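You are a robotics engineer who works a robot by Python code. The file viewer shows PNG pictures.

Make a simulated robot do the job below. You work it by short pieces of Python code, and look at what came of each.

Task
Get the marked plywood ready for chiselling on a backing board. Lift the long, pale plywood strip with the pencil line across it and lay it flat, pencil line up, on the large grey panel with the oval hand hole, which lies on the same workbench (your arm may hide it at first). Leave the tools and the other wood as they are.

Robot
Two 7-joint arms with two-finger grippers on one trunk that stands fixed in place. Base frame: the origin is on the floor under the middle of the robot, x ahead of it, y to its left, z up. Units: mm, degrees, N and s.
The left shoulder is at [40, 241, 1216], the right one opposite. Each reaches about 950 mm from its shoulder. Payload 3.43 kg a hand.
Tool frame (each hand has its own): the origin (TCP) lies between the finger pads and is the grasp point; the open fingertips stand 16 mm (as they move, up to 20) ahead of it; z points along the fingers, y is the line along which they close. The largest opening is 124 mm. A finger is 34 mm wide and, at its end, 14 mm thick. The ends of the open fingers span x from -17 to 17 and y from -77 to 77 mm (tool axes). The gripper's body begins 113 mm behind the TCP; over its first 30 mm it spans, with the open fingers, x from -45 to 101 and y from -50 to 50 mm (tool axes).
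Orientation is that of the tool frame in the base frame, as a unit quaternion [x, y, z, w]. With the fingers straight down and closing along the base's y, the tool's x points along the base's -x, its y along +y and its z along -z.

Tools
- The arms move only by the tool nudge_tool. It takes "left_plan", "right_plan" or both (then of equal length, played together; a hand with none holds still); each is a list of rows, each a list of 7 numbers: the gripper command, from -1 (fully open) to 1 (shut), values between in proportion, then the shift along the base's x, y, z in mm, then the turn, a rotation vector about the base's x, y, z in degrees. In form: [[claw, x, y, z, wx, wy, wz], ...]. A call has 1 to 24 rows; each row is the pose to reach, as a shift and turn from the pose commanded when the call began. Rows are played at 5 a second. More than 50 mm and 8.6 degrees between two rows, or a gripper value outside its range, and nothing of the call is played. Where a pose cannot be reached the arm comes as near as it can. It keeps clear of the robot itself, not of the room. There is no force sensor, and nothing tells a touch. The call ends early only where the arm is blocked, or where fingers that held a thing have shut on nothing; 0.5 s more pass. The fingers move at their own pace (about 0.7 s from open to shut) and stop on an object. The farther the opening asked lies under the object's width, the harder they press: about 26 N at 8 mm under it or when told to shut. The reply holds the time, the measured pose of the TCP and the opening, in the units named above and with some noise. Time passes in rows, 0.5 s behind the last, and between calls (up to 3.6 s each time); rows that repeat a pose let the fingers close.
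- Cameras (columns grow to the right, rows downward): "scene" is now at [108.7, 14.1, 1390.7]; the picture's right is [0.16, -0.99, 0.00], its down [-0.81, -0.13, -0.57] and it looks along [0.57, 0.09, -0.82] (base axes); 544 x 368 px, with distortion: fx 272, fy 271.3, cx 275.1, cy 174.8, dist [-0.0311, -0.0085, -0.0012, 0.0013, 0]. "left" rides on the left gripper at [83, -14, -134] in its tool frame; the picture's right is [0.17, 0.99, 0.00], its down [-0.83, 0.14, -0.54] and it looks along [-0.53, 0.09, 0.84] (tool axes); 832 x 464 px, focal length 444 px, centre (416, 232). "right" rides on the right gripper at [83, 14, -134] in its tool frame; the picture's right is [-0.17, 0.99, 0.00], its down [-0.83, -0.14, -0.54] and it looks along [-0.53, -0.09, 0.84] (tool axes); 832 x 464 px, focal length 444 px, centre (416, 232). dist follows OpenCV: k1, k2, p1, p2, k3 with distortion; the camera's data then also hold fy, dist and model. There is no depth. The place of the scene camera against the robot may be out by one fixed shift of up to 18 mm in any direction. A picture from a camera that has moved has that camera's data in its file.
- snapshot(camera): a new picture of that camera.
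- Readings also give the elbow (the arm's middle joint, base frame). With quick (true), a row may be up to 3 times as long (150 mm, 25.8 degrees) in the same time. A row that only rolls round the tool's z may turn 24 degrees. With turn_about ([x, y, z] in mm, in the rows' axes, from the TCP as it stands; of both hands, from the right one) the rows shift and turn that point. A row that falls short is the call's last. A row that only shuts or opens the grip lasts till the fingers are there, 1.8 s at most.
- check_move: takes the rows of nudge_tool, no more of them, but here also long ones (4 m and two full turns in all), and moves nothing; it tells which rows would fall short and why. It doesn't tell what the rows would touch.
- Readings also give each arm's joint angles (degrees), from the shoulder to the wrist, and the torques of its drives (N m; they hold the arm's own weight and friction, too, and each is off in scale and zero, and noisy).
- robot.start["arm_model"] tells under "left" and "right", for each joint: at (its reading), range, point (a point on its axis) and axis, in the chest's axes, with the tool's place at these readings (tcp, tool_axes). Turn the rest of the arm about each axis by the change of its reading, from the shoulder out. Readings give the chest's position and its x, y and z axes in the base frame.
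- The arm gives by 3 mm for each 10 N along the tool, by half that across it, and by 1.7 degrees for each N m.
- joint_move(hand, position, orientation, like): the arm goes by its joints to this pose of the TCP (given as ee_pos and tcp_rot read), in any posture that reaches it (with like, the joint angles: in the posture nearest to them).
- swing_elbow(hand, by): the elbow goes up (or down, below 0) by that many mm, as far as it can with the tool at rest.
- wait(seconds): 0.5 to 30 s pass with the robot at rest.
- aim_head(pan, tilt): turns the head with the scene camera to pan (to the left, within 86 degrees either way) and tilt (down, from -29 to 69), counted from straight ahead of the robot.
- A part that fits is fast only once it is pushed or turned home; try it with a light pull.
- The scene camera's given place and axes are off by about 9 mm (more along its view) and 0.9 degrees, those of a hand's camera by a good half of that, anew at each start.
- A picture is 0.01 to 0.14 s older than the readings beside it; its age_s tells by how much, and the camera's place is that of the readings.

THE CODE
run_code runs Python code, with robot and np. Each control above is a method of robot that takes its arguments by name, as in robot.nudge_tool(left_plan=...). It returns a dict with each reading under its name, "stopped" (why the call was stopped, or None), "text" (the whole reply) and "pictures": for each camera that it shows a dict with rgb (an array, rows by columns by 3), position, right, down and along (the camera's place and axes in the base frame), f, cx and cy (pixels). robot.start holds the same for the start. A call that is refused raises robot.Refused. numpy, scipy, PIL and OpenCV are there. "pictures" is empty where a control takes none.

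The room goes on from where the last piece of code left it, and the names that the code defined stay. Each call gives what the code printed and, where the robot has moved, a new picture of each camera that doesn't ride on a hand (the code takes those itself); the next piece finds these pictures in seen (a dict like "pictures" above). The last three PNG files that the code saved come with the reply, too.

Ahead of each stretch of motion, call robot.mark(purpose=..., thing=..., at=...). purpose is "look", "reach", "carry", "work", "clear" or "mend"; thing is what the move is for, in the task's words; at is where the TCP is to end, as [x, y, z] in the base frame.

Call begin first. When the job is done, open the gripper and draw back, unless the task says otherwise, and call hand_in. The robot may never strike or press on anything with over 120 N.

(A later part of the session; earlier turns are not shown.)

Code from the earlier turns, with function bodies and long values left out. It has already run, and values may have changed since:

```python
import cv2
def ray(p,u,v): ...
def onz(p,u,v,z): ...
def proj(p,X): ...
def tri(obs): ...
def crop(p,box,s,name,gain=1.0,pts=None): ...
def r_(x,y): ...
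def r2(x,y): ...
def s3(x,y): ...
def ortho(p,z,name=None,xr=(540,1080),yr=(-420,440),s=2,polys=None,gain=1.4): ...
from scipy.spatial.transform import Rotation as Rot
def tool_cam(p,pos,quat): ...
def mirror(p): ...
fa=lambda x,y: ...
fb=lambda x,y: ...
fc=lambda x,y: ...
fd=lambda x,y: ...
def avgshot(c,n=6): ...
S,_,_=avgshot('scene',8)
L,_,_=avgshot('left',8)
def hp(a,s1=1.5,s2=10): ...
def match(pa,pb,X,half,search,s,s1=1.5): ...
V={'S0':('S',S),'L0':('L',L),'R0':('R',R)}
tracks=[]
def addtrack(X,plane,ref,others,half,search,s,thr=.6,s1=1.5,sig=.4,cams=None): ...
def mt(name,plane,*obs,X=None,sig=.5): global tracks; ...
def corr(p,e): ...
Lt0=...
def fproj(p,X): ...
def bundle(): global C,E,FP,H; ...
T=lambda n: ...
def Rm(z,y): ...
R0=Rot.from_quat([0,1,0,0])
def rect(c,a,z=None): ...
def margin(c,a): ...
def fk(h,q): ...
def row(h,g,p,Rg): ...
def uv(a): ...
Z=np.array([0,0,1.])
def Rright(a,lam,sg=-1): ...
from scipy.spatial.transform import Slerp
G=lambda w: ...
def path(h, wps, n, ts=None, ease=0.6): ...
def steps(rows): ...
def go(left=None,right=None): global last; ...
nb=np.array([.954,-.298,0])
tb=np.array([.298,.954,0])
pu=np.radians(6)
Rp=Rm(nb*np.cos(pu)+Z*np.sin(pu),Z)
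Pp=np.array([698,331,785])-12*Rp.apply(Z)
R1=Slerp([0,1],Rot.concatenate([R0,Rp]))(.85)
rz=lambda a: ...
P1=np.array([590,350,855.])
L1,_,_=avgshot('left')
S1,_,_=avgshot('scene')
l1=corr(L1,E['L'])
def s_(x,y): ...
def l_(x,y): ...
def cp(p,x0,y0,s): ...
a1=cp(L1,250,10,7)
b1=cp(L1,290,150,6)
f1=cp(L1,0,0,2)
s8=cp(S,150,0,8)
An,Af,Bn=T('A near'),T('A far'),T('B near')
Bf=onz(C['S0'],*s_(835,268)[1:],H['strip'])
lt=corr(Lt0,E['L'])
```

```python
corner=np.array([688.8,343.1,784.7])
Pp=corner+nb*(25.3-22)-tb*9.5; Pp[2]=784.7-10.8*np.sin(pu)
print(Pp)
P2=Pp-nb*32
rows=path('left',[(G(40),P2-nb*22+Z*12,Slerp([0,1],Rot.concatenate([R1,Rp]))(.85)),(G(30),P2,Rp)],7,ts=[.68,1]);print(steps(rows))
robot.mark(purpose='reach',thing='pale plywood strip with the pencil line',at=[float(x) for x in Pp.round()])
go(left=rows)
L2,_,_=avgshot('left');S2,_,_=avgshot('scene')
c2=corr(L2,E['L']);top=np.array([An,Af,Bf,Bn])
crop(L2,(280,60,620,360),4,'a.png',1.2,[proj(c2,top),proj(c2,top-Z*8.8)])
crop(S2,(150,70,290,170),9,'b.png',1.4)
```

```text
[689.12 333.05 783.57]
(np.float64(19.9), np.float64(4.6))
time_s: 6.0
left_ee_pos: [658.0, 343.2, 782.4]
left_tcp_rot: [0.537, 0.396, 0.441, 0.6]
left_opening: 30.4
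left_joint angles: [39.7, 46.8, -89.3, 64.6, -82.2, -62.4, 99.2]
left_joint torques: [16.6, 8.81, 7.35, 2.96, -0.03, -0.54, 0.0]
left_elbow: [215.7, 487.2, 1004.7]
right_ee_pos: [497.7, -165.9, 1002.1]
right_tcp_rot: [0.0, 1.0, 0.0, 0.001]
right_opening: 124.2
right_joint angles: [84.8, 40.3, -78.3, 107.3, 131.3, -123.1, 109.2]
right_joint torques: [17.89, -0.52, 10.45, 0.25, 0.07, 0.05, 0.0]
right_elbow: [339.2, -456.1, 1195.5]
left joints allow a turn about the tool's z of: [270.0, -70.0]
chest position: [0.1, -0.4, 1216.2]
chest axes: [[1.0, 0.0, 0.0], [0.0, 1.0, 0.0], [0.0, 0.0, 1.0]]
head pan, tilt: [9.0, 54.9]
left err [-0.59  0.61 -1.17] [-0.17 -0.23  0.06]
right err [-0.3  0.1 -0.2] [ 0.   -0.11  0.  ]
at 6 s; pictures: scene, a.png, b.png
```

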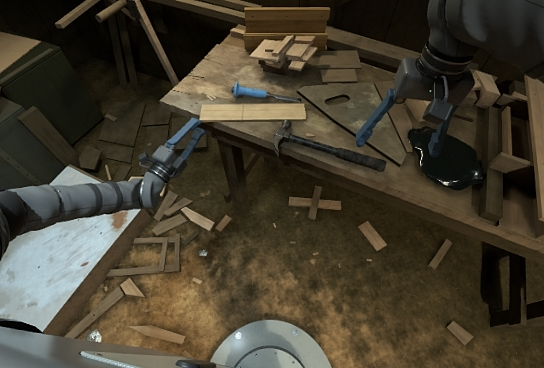

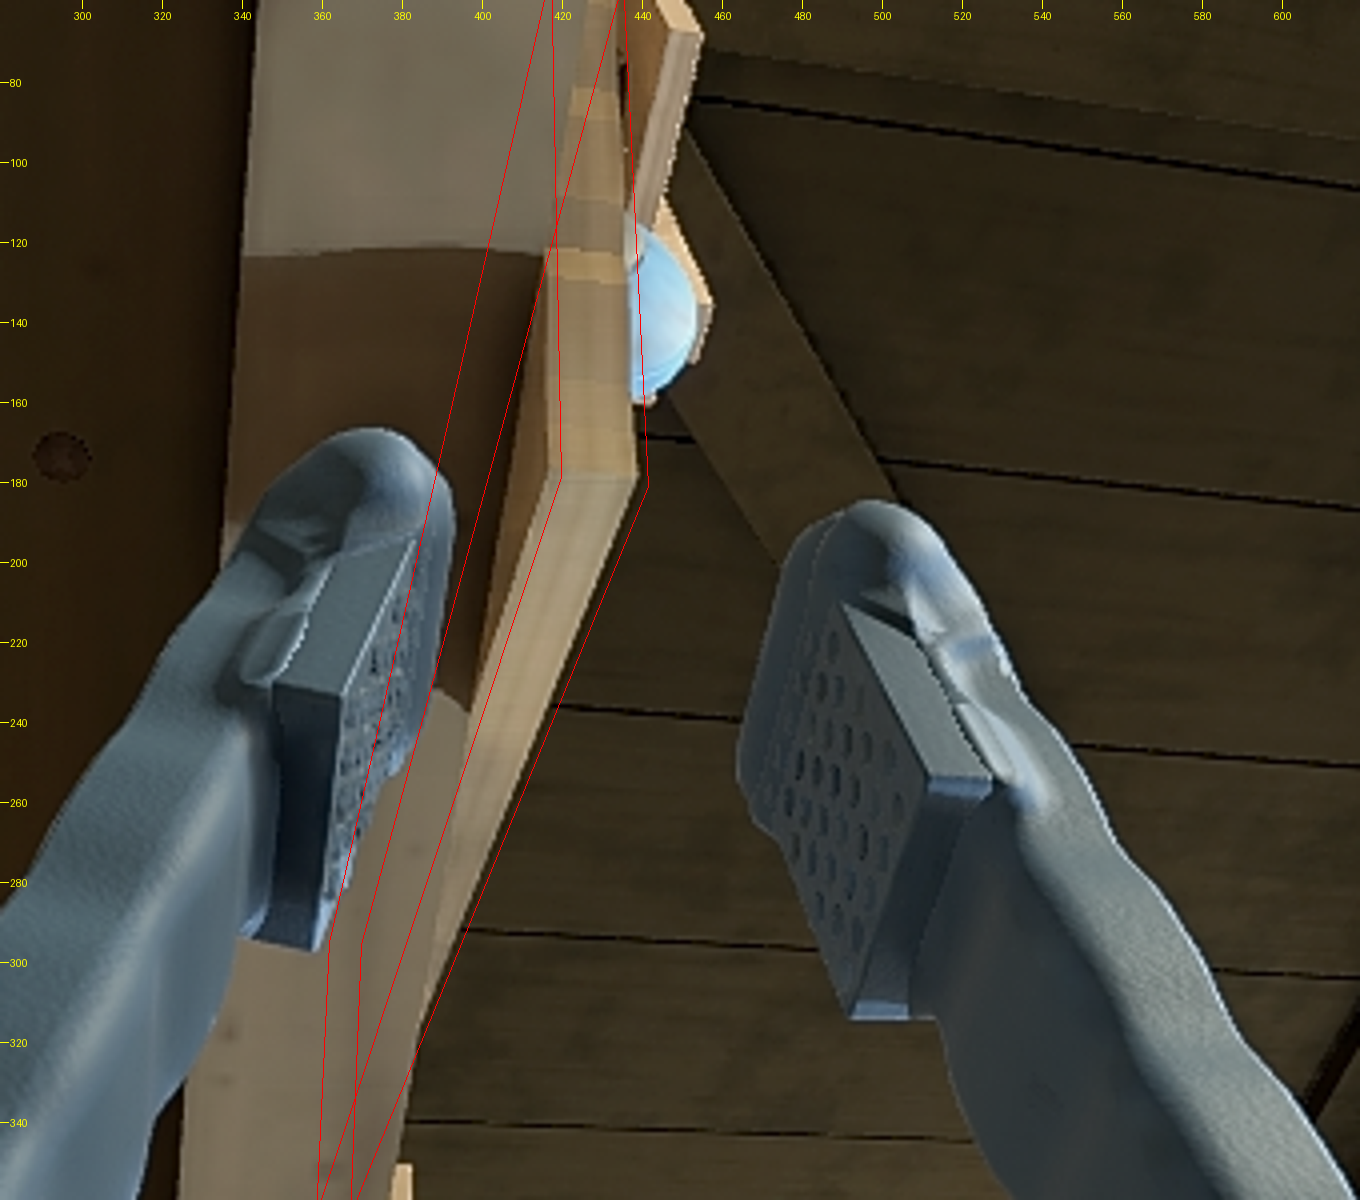

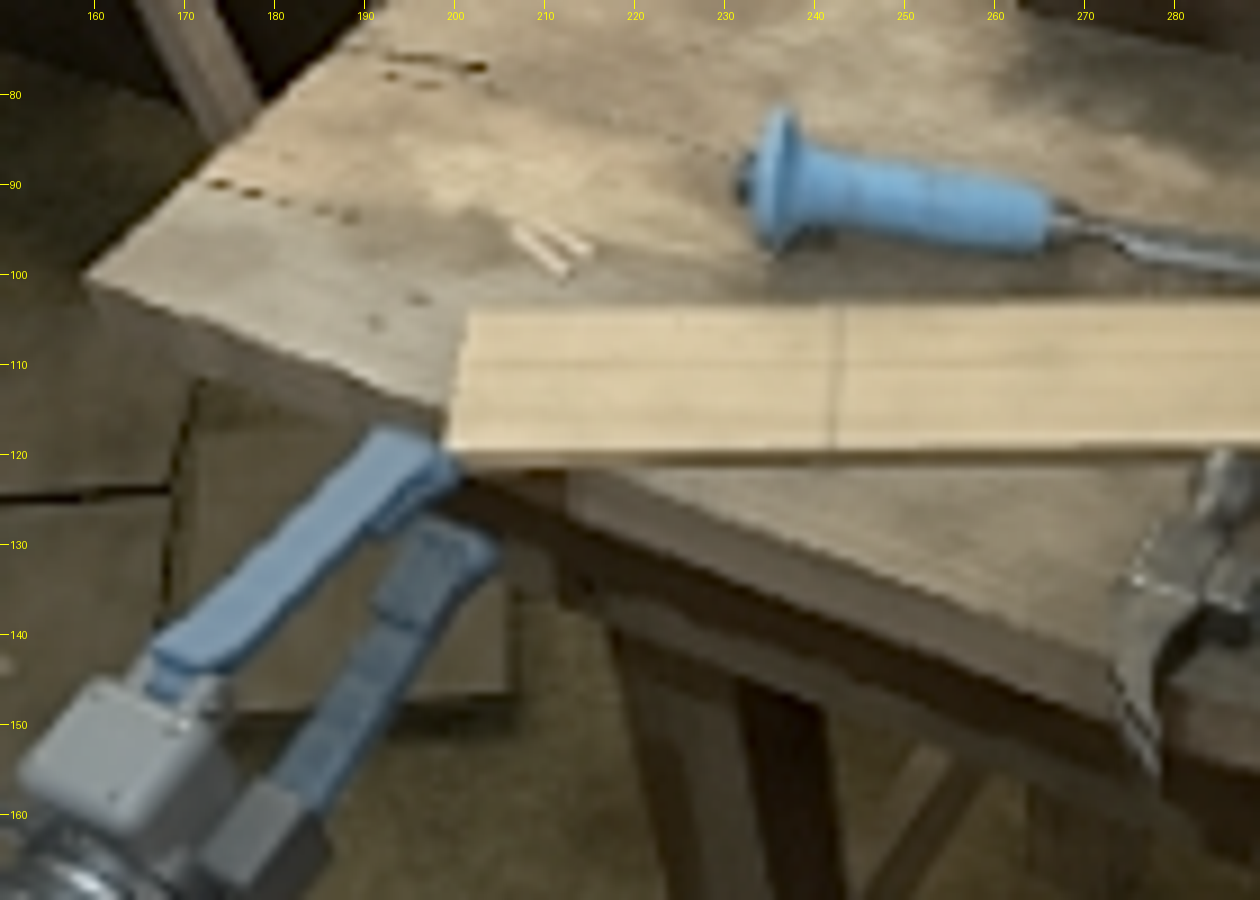

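```python
V['L2']=('L',L2);a2=cp(L2,280,60,4)
mt('A near','strip',s8(393,961),l_(1445,196),a1(553,592),a2(639,478))
mt('A near low','bench',l_(1440,172),a1(441,545),a2(550,471))
mt('pile corner','free',a1(1236,672),a2(704,35),sig=.8)
mt('bolt2','free',f1(477,193),a2(63,457),sig=.8)
bundle()
An,Af,Bn=T('A near'),T('A far'),T('B near');Bf=onz(C['S0'],*s_(835,268)[1:],H['strip'])
lt=corr(Lt0,E['L'])
print('tip ball',tri([(mirror(lt),*a2(375,508)[1:]),(lt,*a2(868,580)[1:])]))
for q in[l_(1446,263),l_(1243,178)]: print('edge L0',onz(C['L0'],*q[1:],H['bench']),(onz(C['L0'],*q[1:],H['bench'])-An)@nb)
def pose(h): return np.array(last[h+'_ee_pos']),Rot.from_quat(last[h+'_tcp_rot'])
def hull(cam,pts): return cv2.convexHull(proj(cam,pts).astype(np.float32))[:,0]
sph=np.random.default_rng(0).normal(size=(600,3));sph/=np.linalg.norm(sph,axis=1)[:,None]
def tips(w,zc=12.3,r=7): return [np.vstack([sph*r+[sx*(17-r),sy*(w/2+r),zc] for sx in(-1,1)]) for sy in(-1,1)]
p,Rr=pose('left')
crop(L2,(320,140,560,330),6,'a.png',1.2,[hull(lt,t) for t in tips(30.4)])
crop(S2,(175,100,230,150),20,'b.png',1.4,[hull(C['S0'],p+Rr.apply(t)) for t in tips(30.4)])
```

```text
cost 31.681793035600776 300 183
{'S': array([ 4.64, -2.84,  5.48, -0.32,  0.16, -1.07,  0.32]), 'L': array([-2.88, -1.88,  2.09,  0.42, -0.77,  0.36, -0.09]), 'R': array([ 1.84,  4.82, -3.77,  0.29, -0.28,  0.39,  0.01])}
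{'bench': np.float64(779.9530329835986), 'strip': np.float64(788.6618004372173), 'panel': np.float64(791.7175884332551)} [0.68 0.72 1.13]
[[ 12.14  61.86   1.05]
 [ 12.18  54.99 -23.5 ]
 [-12.19  55.03 -23.54]
 [ 11.97  60.26 -24.55]]
B near [753.56  15.64 788.68] 0.25 [1.3  1.08 0.87]
line near [714.88 211.86 788.63] 0.33 [1.2  0.89 0.88]
line far [786.57 225.62 788.67] 0.32 [1.41 0.99 0.88]
pan near [ 619.45 -261.31  791.69] 0.41 [1.19 1.11 1.24]
pan farR [ 978.58 -199.15  791.57] 0.76 [2.25 1.56 1.2 ]
A far [760.82 357.72 788.53] 0.27 [1.23 1.01 0.72]
screw1 [1186.11  279.86  879.15] 0.0 [4.18 1.88 1.72]
screw2 [1102.01  262.91  839.26] 0.03 [3.7  1.75 1.59]
screw3 [1213.72  148.07  878.54] 0.12 [4.25 2.11 1.94]
bolt [734.55 324.48 678.35] 0.14 [1.84 1.21 1.33]
A near [689.53 342.78 788.81] 0.25 [0.94 0.97 0.59]
A near low [689.42 342.77 779.81] 0.16 [0.96 0.98 0.57]
pile corner [915.07 269.19 839.81] 6.96 [8.69 4.14 2.26]
bolt2 [727.32 302.11 726.87] 0.45 [1.93 1.7  0.86]
tip ball (array([11.6, 22.3,  8.7]), [0.1, 0.1])
edge L0 [718.93 351.65 779.95] 25.401904917434987
edge L0 [699.07 294.   779.95] 23.63877602516118
at 6 s; pictures: a.png, b.png
```

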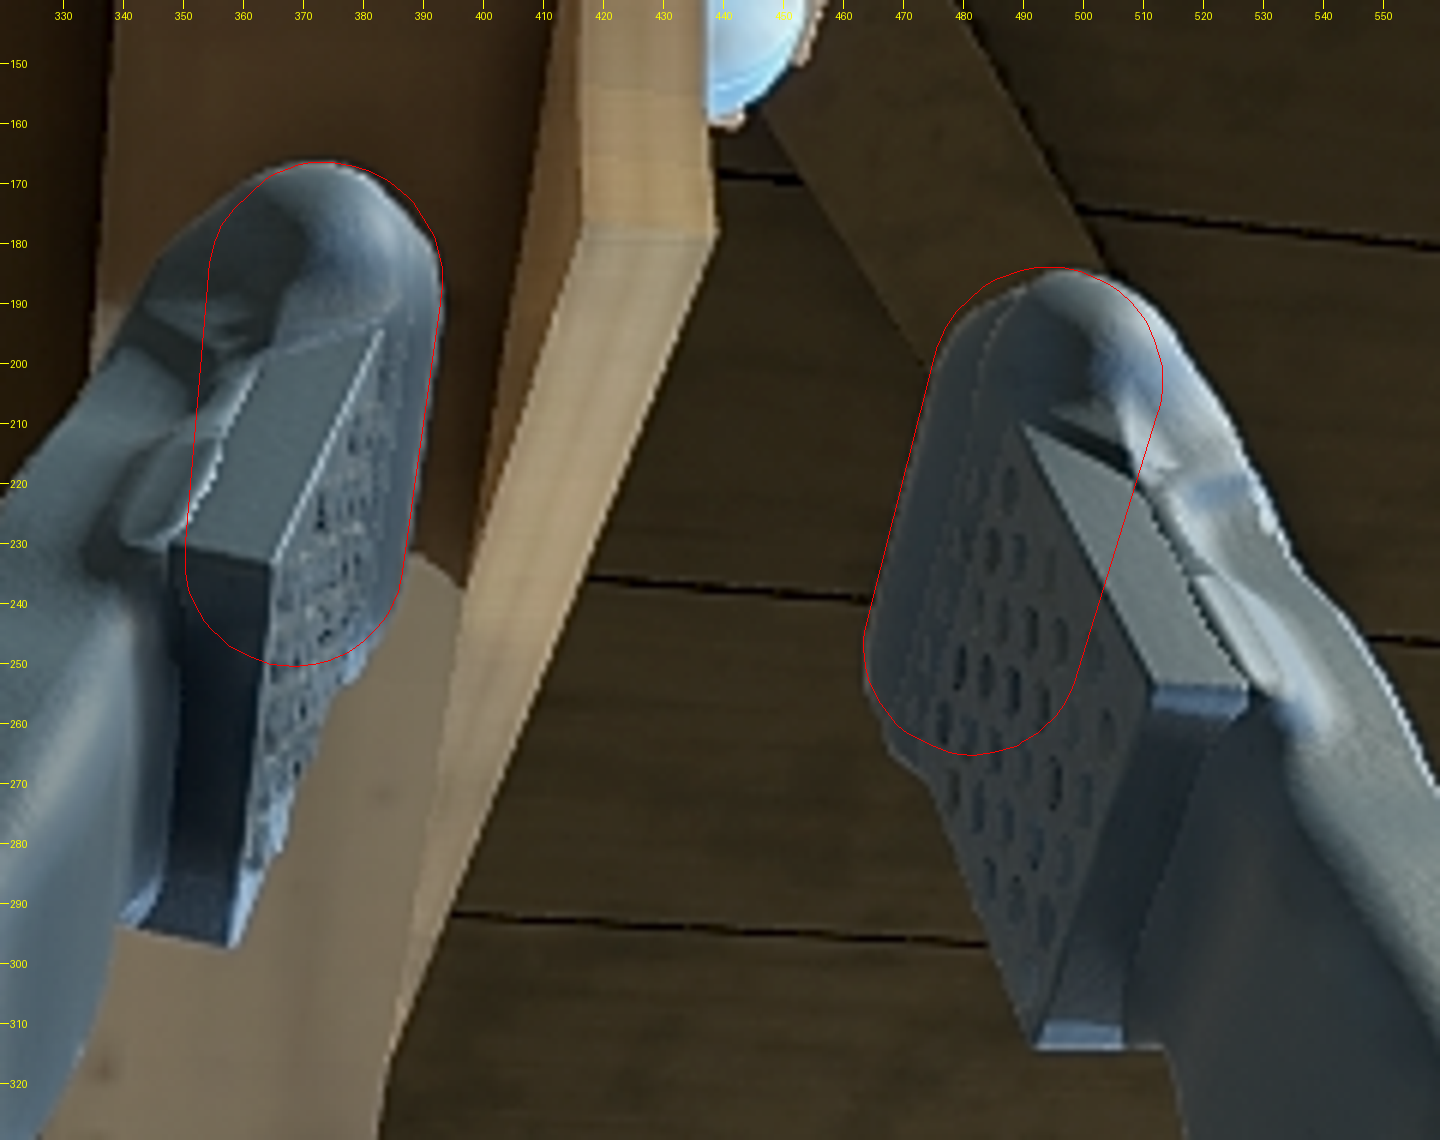

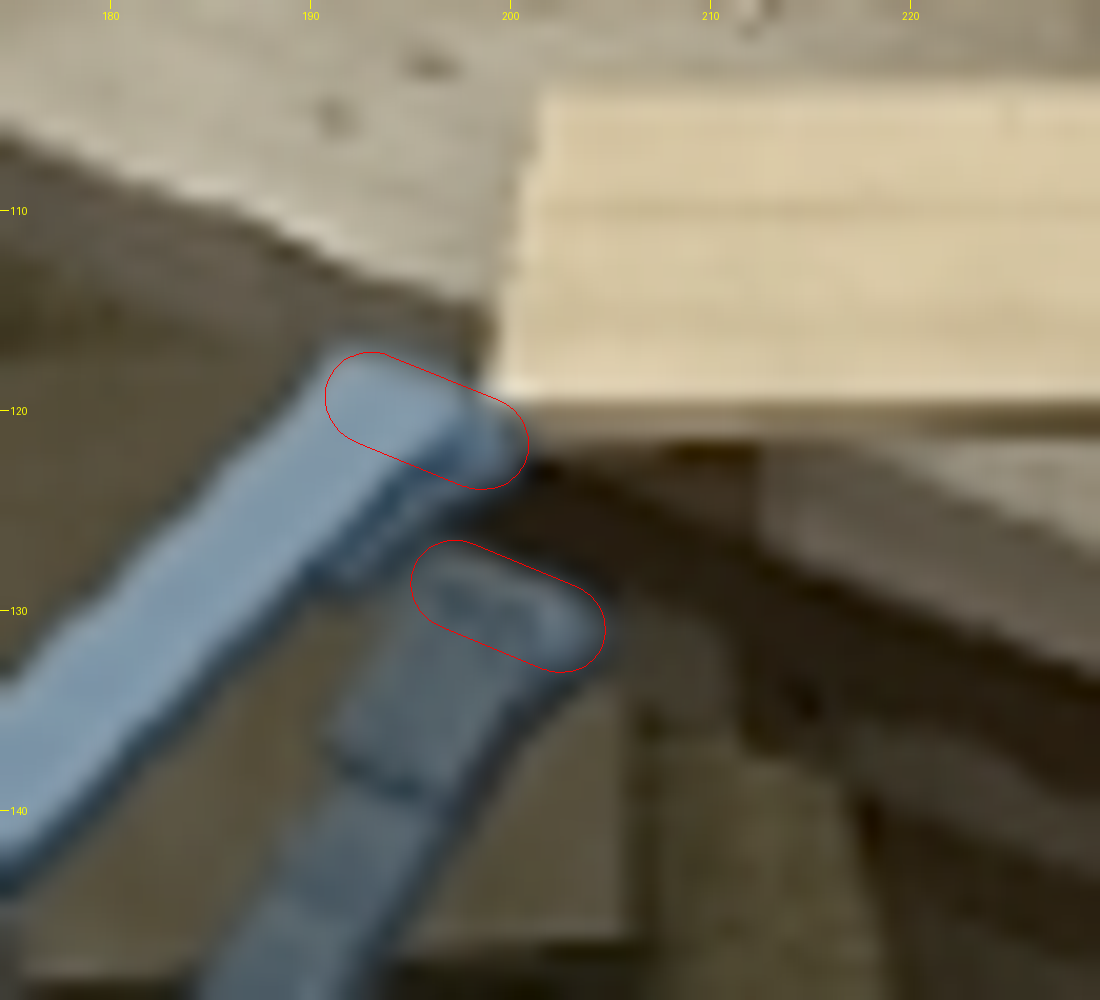

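```python
tracks=[t for t in tracks if t.get('name')!='pile corner']
Pp=np.array([689.6,332.7,784.3])
rows=[row('left',G(22),Pp-nb*22,Rp),row('left',G(21),Pp-nb*10,Rp),row('left',G(21),Pp-nb*3,Rp),row('left',G(21),Pp,Rp),row('left',1,Pp,Rp)]
robot.mark(purpose='reach',thing='pale plywood strip with the pencil line',at=[float(x) for x in Pp.round()])
go(left=rows)
L3,_,_=avgshot('left');S3,_,_=avgshot('scene')
c3=corr(L3,E['L']);top=np.array([An,Af,Bf,Bn])
crop(L3,(280,60,620,360),4,'a.png',1.2,[proj(c3,top),proj(c3,top-Z*8.8)])
crop(S3,(160,70,320,170),9,'b.png',1.4,[proj(C['S0'],top)])
```

```text
time_s: 7.8
left_ee_pos: [690.5, 332.5, 784.7]
left_tcp_rot: [0.537, 0.397, 0.44, 0.601]
left_opening: 8.9
left_joint angles: [42.1, 42.6, -89.4, 58.5, -83.8, -60.3, 101.4]
left_joint torques: [17.7, 7.84, 7.14, 2.57, -0.07, -0.7, 0.04]
left_elbow: [235.7, 466.7, 1002.3]
right_ee_pos: [497.7, -166.0, 1002.0]
right_tcp_rot: [0.0, 1.0, 0.0, 0.0]
right_opening: 124.2
right_joint angles: [84.8, 40.3, -78.2, 107.3, 131.3, -123.0, 109.2]
right_joint torques: [18.18, -0.5, 10.01, 0.41, 0.03, -0.02, 0.04]
right_elbow: [337.0, -453.8, 1193.6]
left joints allow a turn about the tool's z of: [280.0, -70.0]
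chest position: [0.1, -0.4, 1216.2]
chest axes: [[1.0, 0.0, 0.0], [0.0, 1.0, 0.0], [0.0, 0.0, 1.0]]
head pan, tilt: [9.0, 54.9]
left err [ 0.9 -0.2  0.4] [-0.32 -0.15  0.  ]
right err [-0.3  0.  -0.3] [0. 0. 0.]
at 8 s; pictures: scene, a.png, b.png
```

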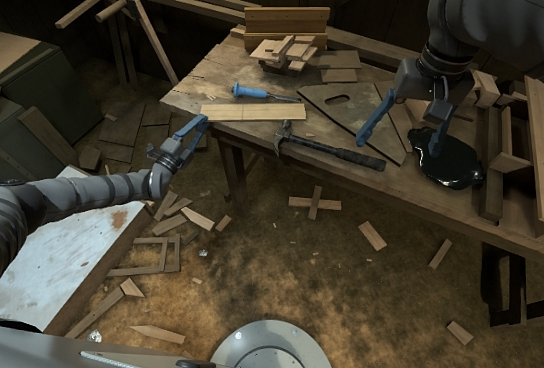

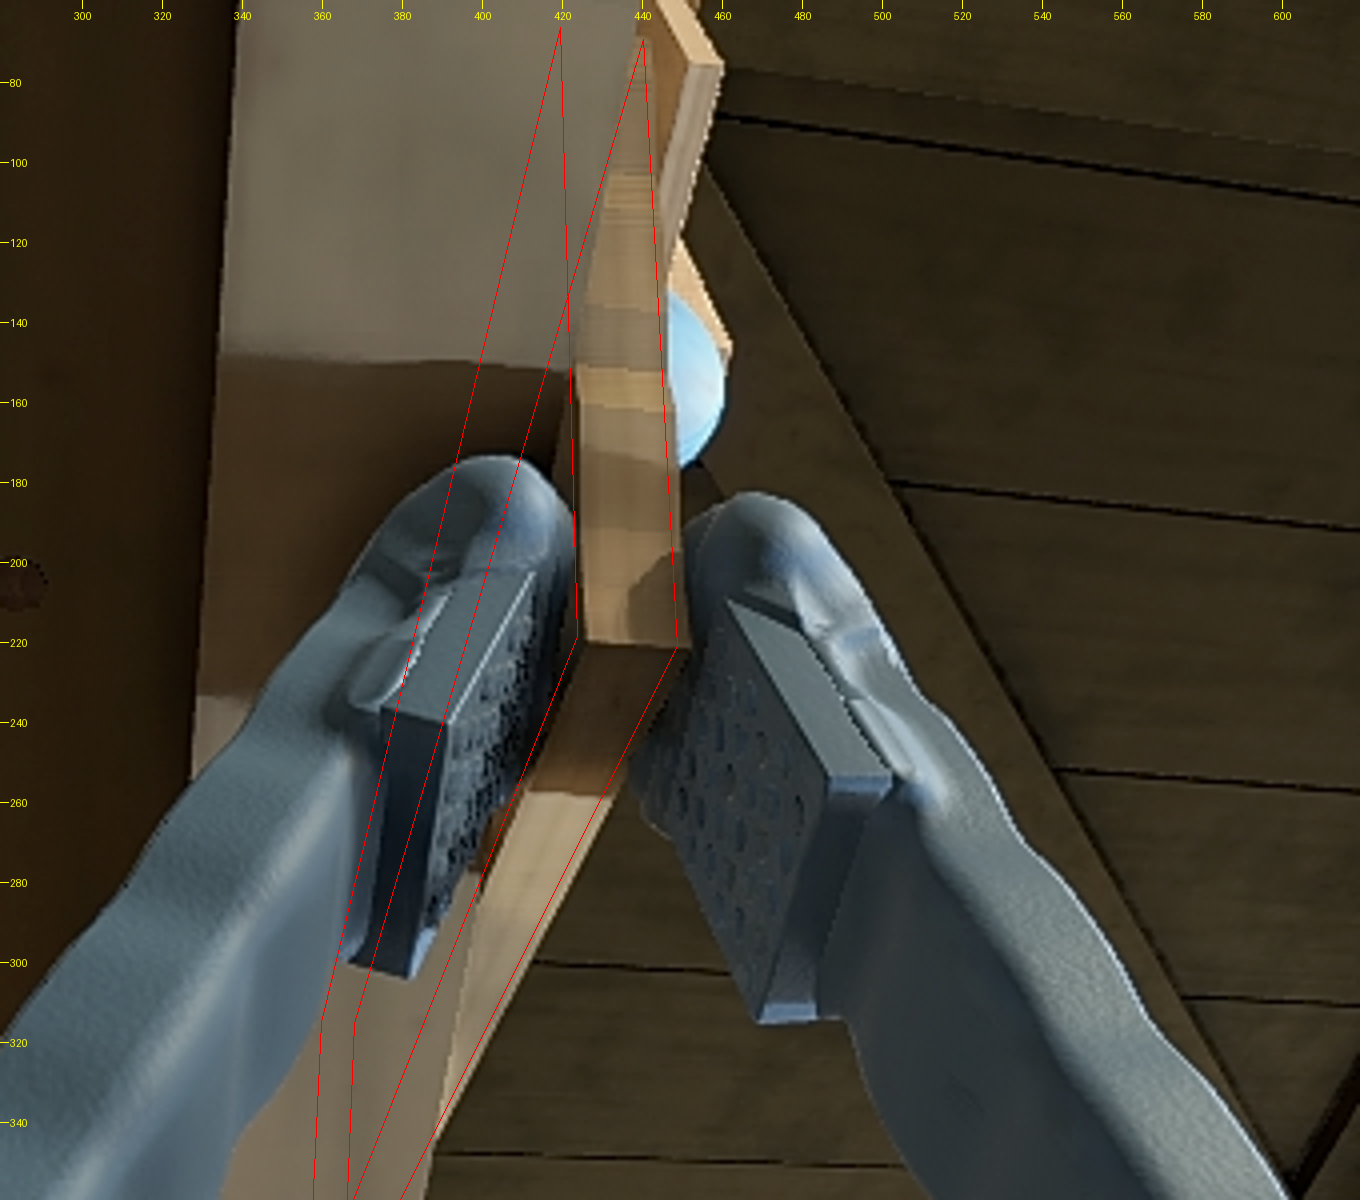

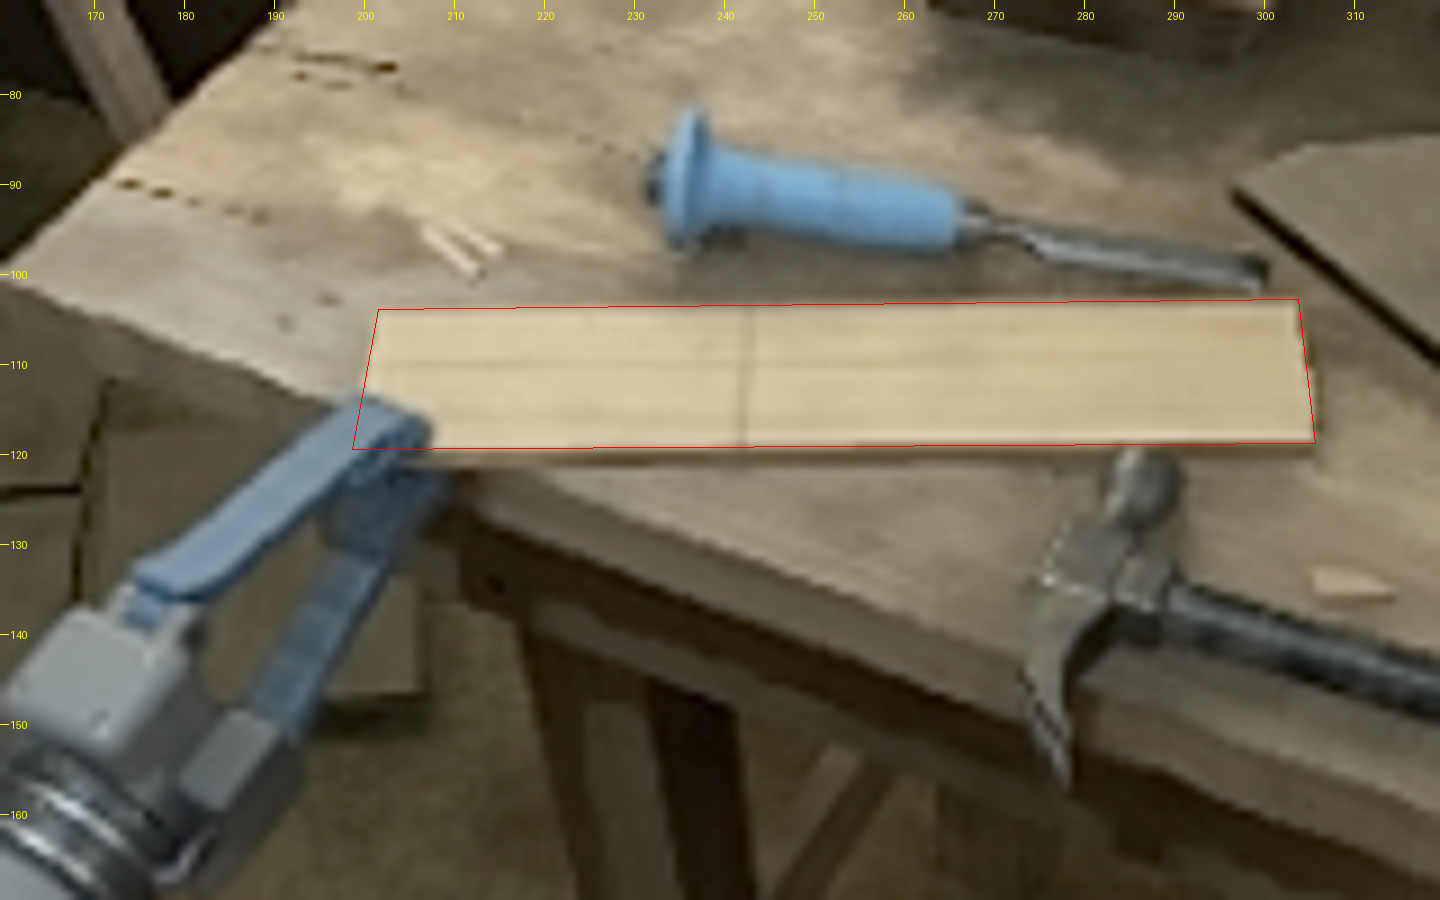

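```python
p3,R3=pose('left')
top_tool=R3.inv().apply(top+[0,0,.8]-p3)
robot.mark(purpose='carry',thing='pale plywood strip with the pencil line',at=[690.,333.,822.])
go(left=[row('left',1,Pp+Z*h,Rp) for h in(4,13,25,34,38)])
def show_held():
    global Lh,Sh,Rh
    Lh,_,_=avgshot('left',4);Sh,_,_=avgshot('scene',4);Rh,_,_=avgshot('right',4)
    p,Rr=pose('left');t=p+Rr.apply(top_tool);b=t-8.8*(Rr*R3.inv()).apply(Z)
    c=corr(Lh,E['L']);crop(Lh,(280,30,620,464),3,'a.png',1.2,[proj(c,t),proj(c,b)])
    crop(Sh,(160,60,360,180),8,'b.png',1.4,[proj(C['S0'],t)])
    c=corr(Rh,E['R']);crop(Rh,(0,0,832,464),2,'c.png',1.4,[proj(c,t)])
show_held()
```

```text
time_s: 9.2
left_ee_pos: [688.7, 333.1, 822.3]
left_tcp_rot: [0.54, 0.397, 0.44, 0.598]
left_opening: 8.9
left_joint angles: [45.3, 48.0, -90.8, 68.5, -79.5, -57.0, 94.4]
left_joint torques: [18.77, 8.49, 8.74, 3.52, -0.18, -0.91, 0.16]
left_elbow: [231.4, 494.6, 1025.4]
right_ee_pos: [497.7, -166.0, 1002.0]
right_tcp_rot: [0.0, 1.0, 0.0, 0.0]
right_opening: 124.2
right_joint angles: [84.8, 40.3, -78.2, 107.3, 131.3, -123.0, 109.2]
right_joint torques: [18.61, -1.3, 10.15, 0.55, 0.0, -0.03, 0.09]
right_elbow: [337.0, -453.8, 1193.6]
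left joints allow a turn about the tool's z of: [270.0, -70.0]
chest position: [0.1, -0.4, 1216.2]
chest axes: [[1.0, 0.0, 0.0], [0.0, 1.0, 0.0], [0.0, 0.0, 1.0]]
head pan, tilt: [9.0, 54.9]
left err [-0.9  0.4  0. ] [0.07 0.14 0.02]
right err [-0.3  0.  -0.3] [0. 0. 0.]
at 9 s; pictures: scene, a.png, b.png, c.png
```

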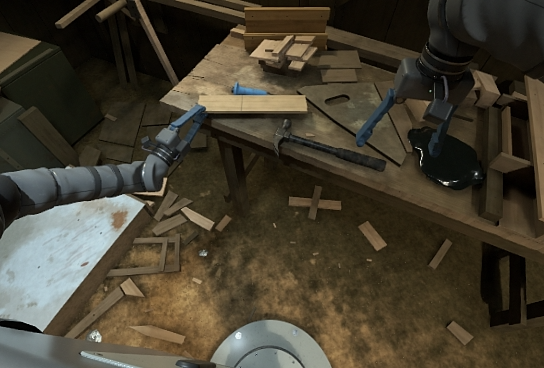

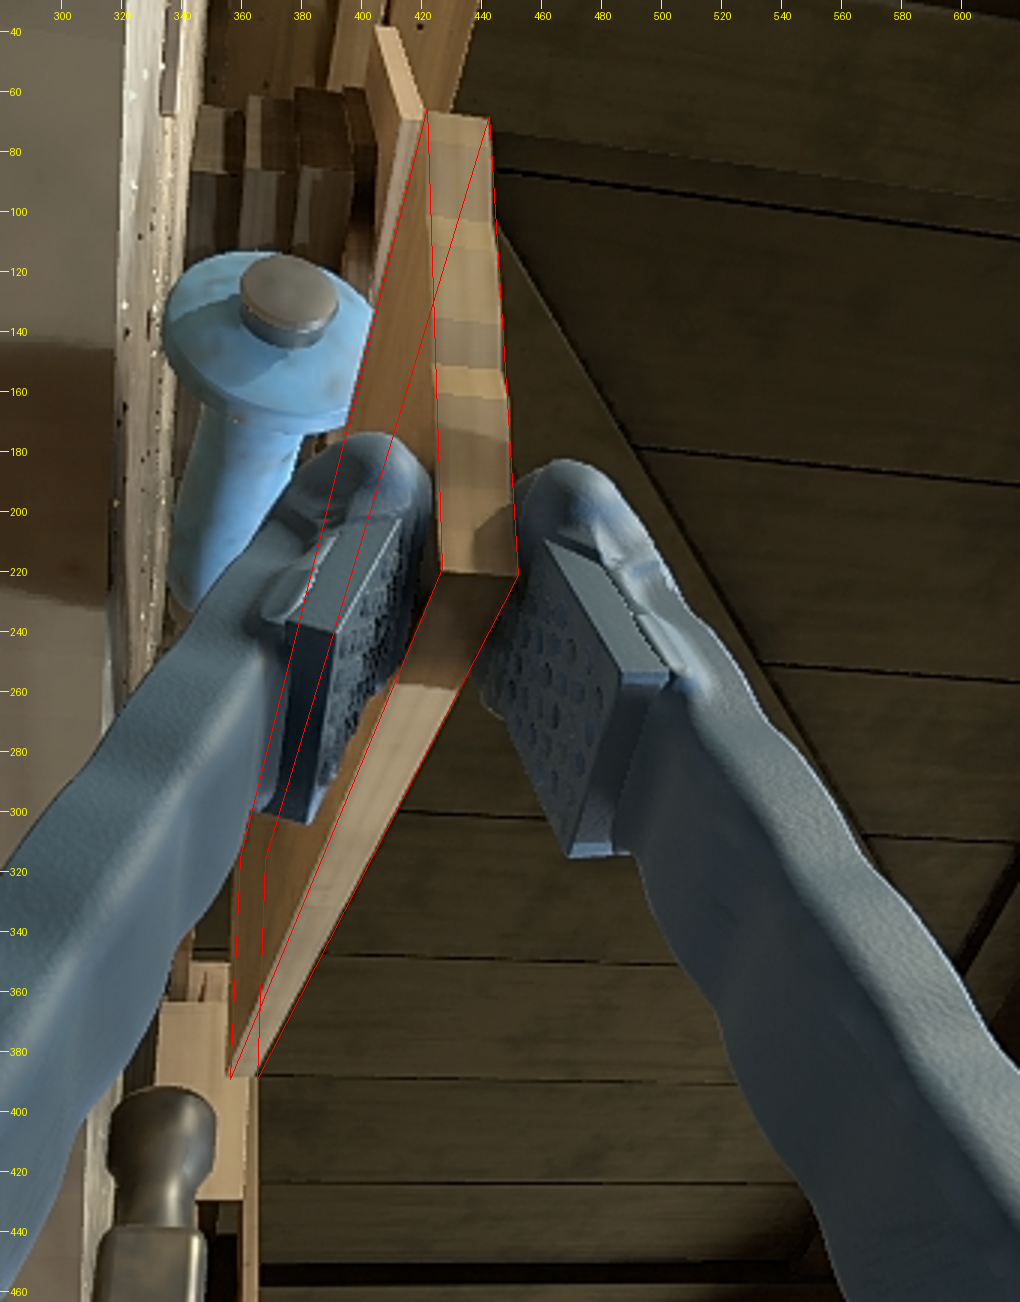

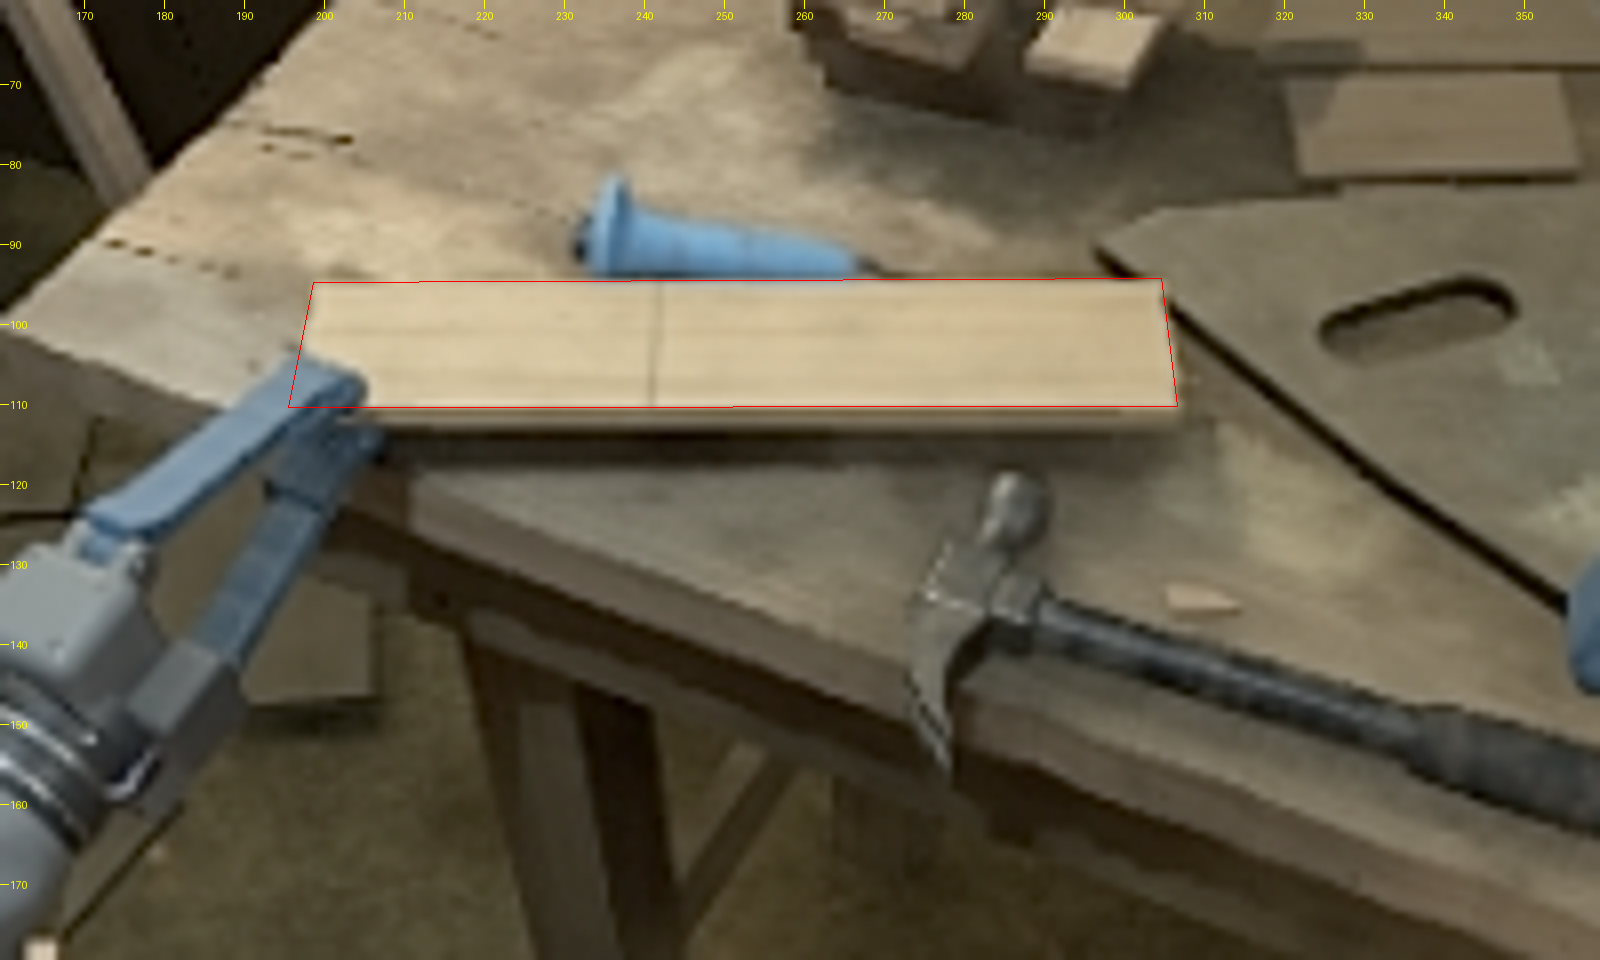

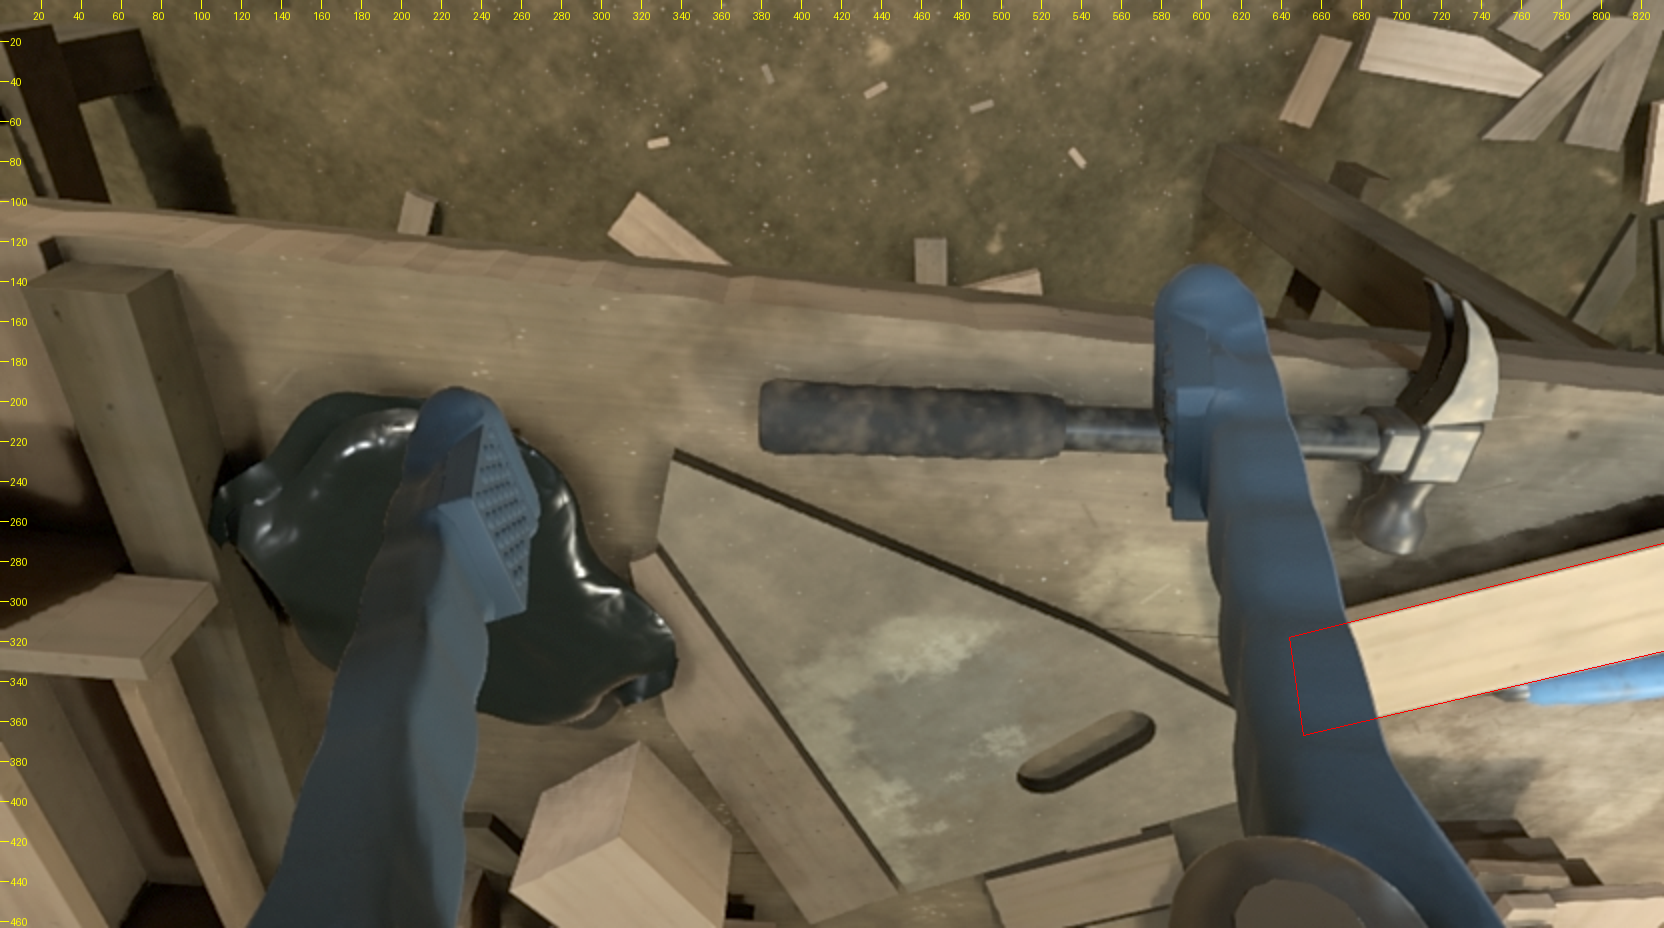

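```python
c0=top.mean(0)+[0,0,.8-4.4];a0=np.degrees(np.arctan2(*((Bn+Bf-An-Af)[[1,0]])));print(c0,a0,np.linalg.norm(Bn-An),np.linalg.norm(Af-An),np.linalg.norm(Bf-Bn))
def left_for(c,a): 
    d=rz(a-a0);return np.array(c)+d.apply(p3-c0),d*Rp
LAM=28
def right_for(c,a,up=2.5):
    u,v=uv(a);return np.array(c,float)+3.3*u+Z*(-4.4+up+16.2),Rright(a,LAM)
cH=np.array([730,5,908.]);aH=-112
pLH,RLH=left_for(cH,aH);pRH,RRH=right_for(cH,aH)
cF=np.array([788,-114,796.2+5]);aF=-130
pRF,RRF=right_for(cF,aF)
pm,Rm_=left_for([752,165,868],a0-3)
n=15
rl=path('left',[(1,pm,Rm_),(1,pLH,RLH)],n,ts=[.25,1])
pre=pRH-55*RRH.apply(Z)
rr=path('right',[(G(110),np.array([660,-70,992.]),Slerp([0,1],Rot.concatenate([R0,RRH]))(.75)),(G(104),pre,RRH)],n,ts=[.7,1])
print(steps(rl),steps(rr),pLH,pRH,pre,pRF)
print(robot.check_move(left_plan=rl,right_plan=rr)['text'])
back=pLH-70*RLH.apply(Z)
print(robot.check_move(left_plan=rl[2::3]+[rl[-1]]+[row('left',0,back,RLH)]*4,right_plan=rr[2::3]+[row('right',0,pRH,RRH)]*2+[row('right',0,pRF+Z*50,RRF),row('right',0,pRF,RRF),row('right',0,pRF+[5,0,-5],RRF)])['text'])
```

```text
[757.74 186.48 785.07] -78.755938861315 333.350063780985 72.84203903985392 74.81169542597837
(np.float64(19.9), np.float64(3.5)) (np.float64(22.9), np.float64(6.8)) [753.82 163.98 907.63] [728.76   1.94 922.3 ] [719.09 -22.   970.86] [ 785.88 -116.53  815.5 ]
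every row is in reach
every row is in reach
at 9 s; pictures: scene
```

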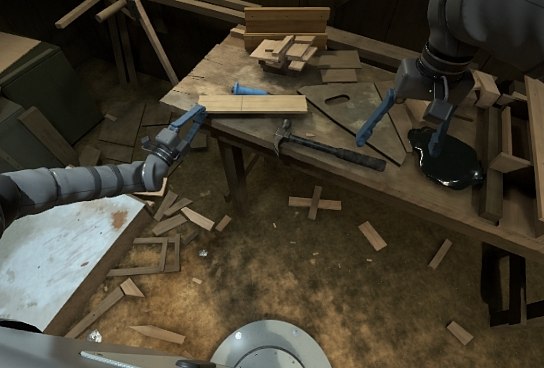

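```python
robot.mark(purpose='carry',thing='pale plywood strip with the pencil line',at=[float(x) for x in pLH.round()])
go(left=rl,right=rr)
def show_held(w=104):
    global Lh,Sh,Rh
    Lh,_,_=avgshot('left',4);Sh,_,_=avgshot('scene',4);Rh,_,_=avgshot('right',4)
    p,Rr=pose('left');t=p+Rr.apply(top_tool);b=t-8.8*(Rr*R3.inv()).apply(Z)
    q,Rq=pose('right');tp=[q+Rq.apply(x) for x in tips(w,13-(w-58)**2/1089)]
    c=corr(Lh,E['L']);crop(Lh,(280,130,620,464),4,'a.png',1.2,[proj(c,t),proj(c,b)]+[hull(c,x) for x in tp])
    crop(Sh,(200,40,420,180),7,'b.png',1.4,[proj(C['S0'],t)]+[hull(C['S0'],x) for x in tp])
    c=corr(Rh,E['R']);crop(Rh,(0,0,832,464),2,'c.png',1.2,[proj(c,t)]+[hull(c,x) for x in tp])
show_held()
```

```text
time_s: 13.0
left_ee_pos: [752.8, 164.9, 906.8]
left_tcp_rot: [0.63, 0.226, 0.251, 0.7]
left_opening: 8.9
left_joint angles: [65.7, 32.8, -106.2, 50.1, -113.1, -59.2, 138.7]
left_joint torques: [24.62, 3.07, 8.69, 0.54, 0.97, -0.54, 0.14]
left_elbow: [333.3, 413.2, 1073.8]
right_ee_pos: [719.0, -21.8, 971.0]
right_tcp_rot: [-0.543, 0.805, 0.136, 0.198]
right_opening: 104.0
right_joint angles: [69.7, 9.6, -47.6, 55.8, 97.6, -101.6, -2.7]
right_joint torques: [23.58, -1.79, 6.56, 5.96, 0.23, 0.52, 0.07]
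right_elbow: [392.2, -282.2, 1107.3]
left joints allow a turn about the tool's z of: [320.0, -30.0]
right joints allow a turn about the tool's z of: [170.0, -170.0]
chest position: [0.1, -0.4, 1216.2]
chest axes: [[1.0, 0.0, 0.0], [0.0, 1.0, 0.0], [0.0, 0.0, 1.0]]
head pan, tilt: [9.0, 54.9]
left err [-1.02  0.92 -0.83] [-0.02 -0.01  0.05]
right err [-0.09  0.2   0.14] [-0.11  0.29  0.06]
at 13 s; pictures: scene, a.png, b.png, c.png
```

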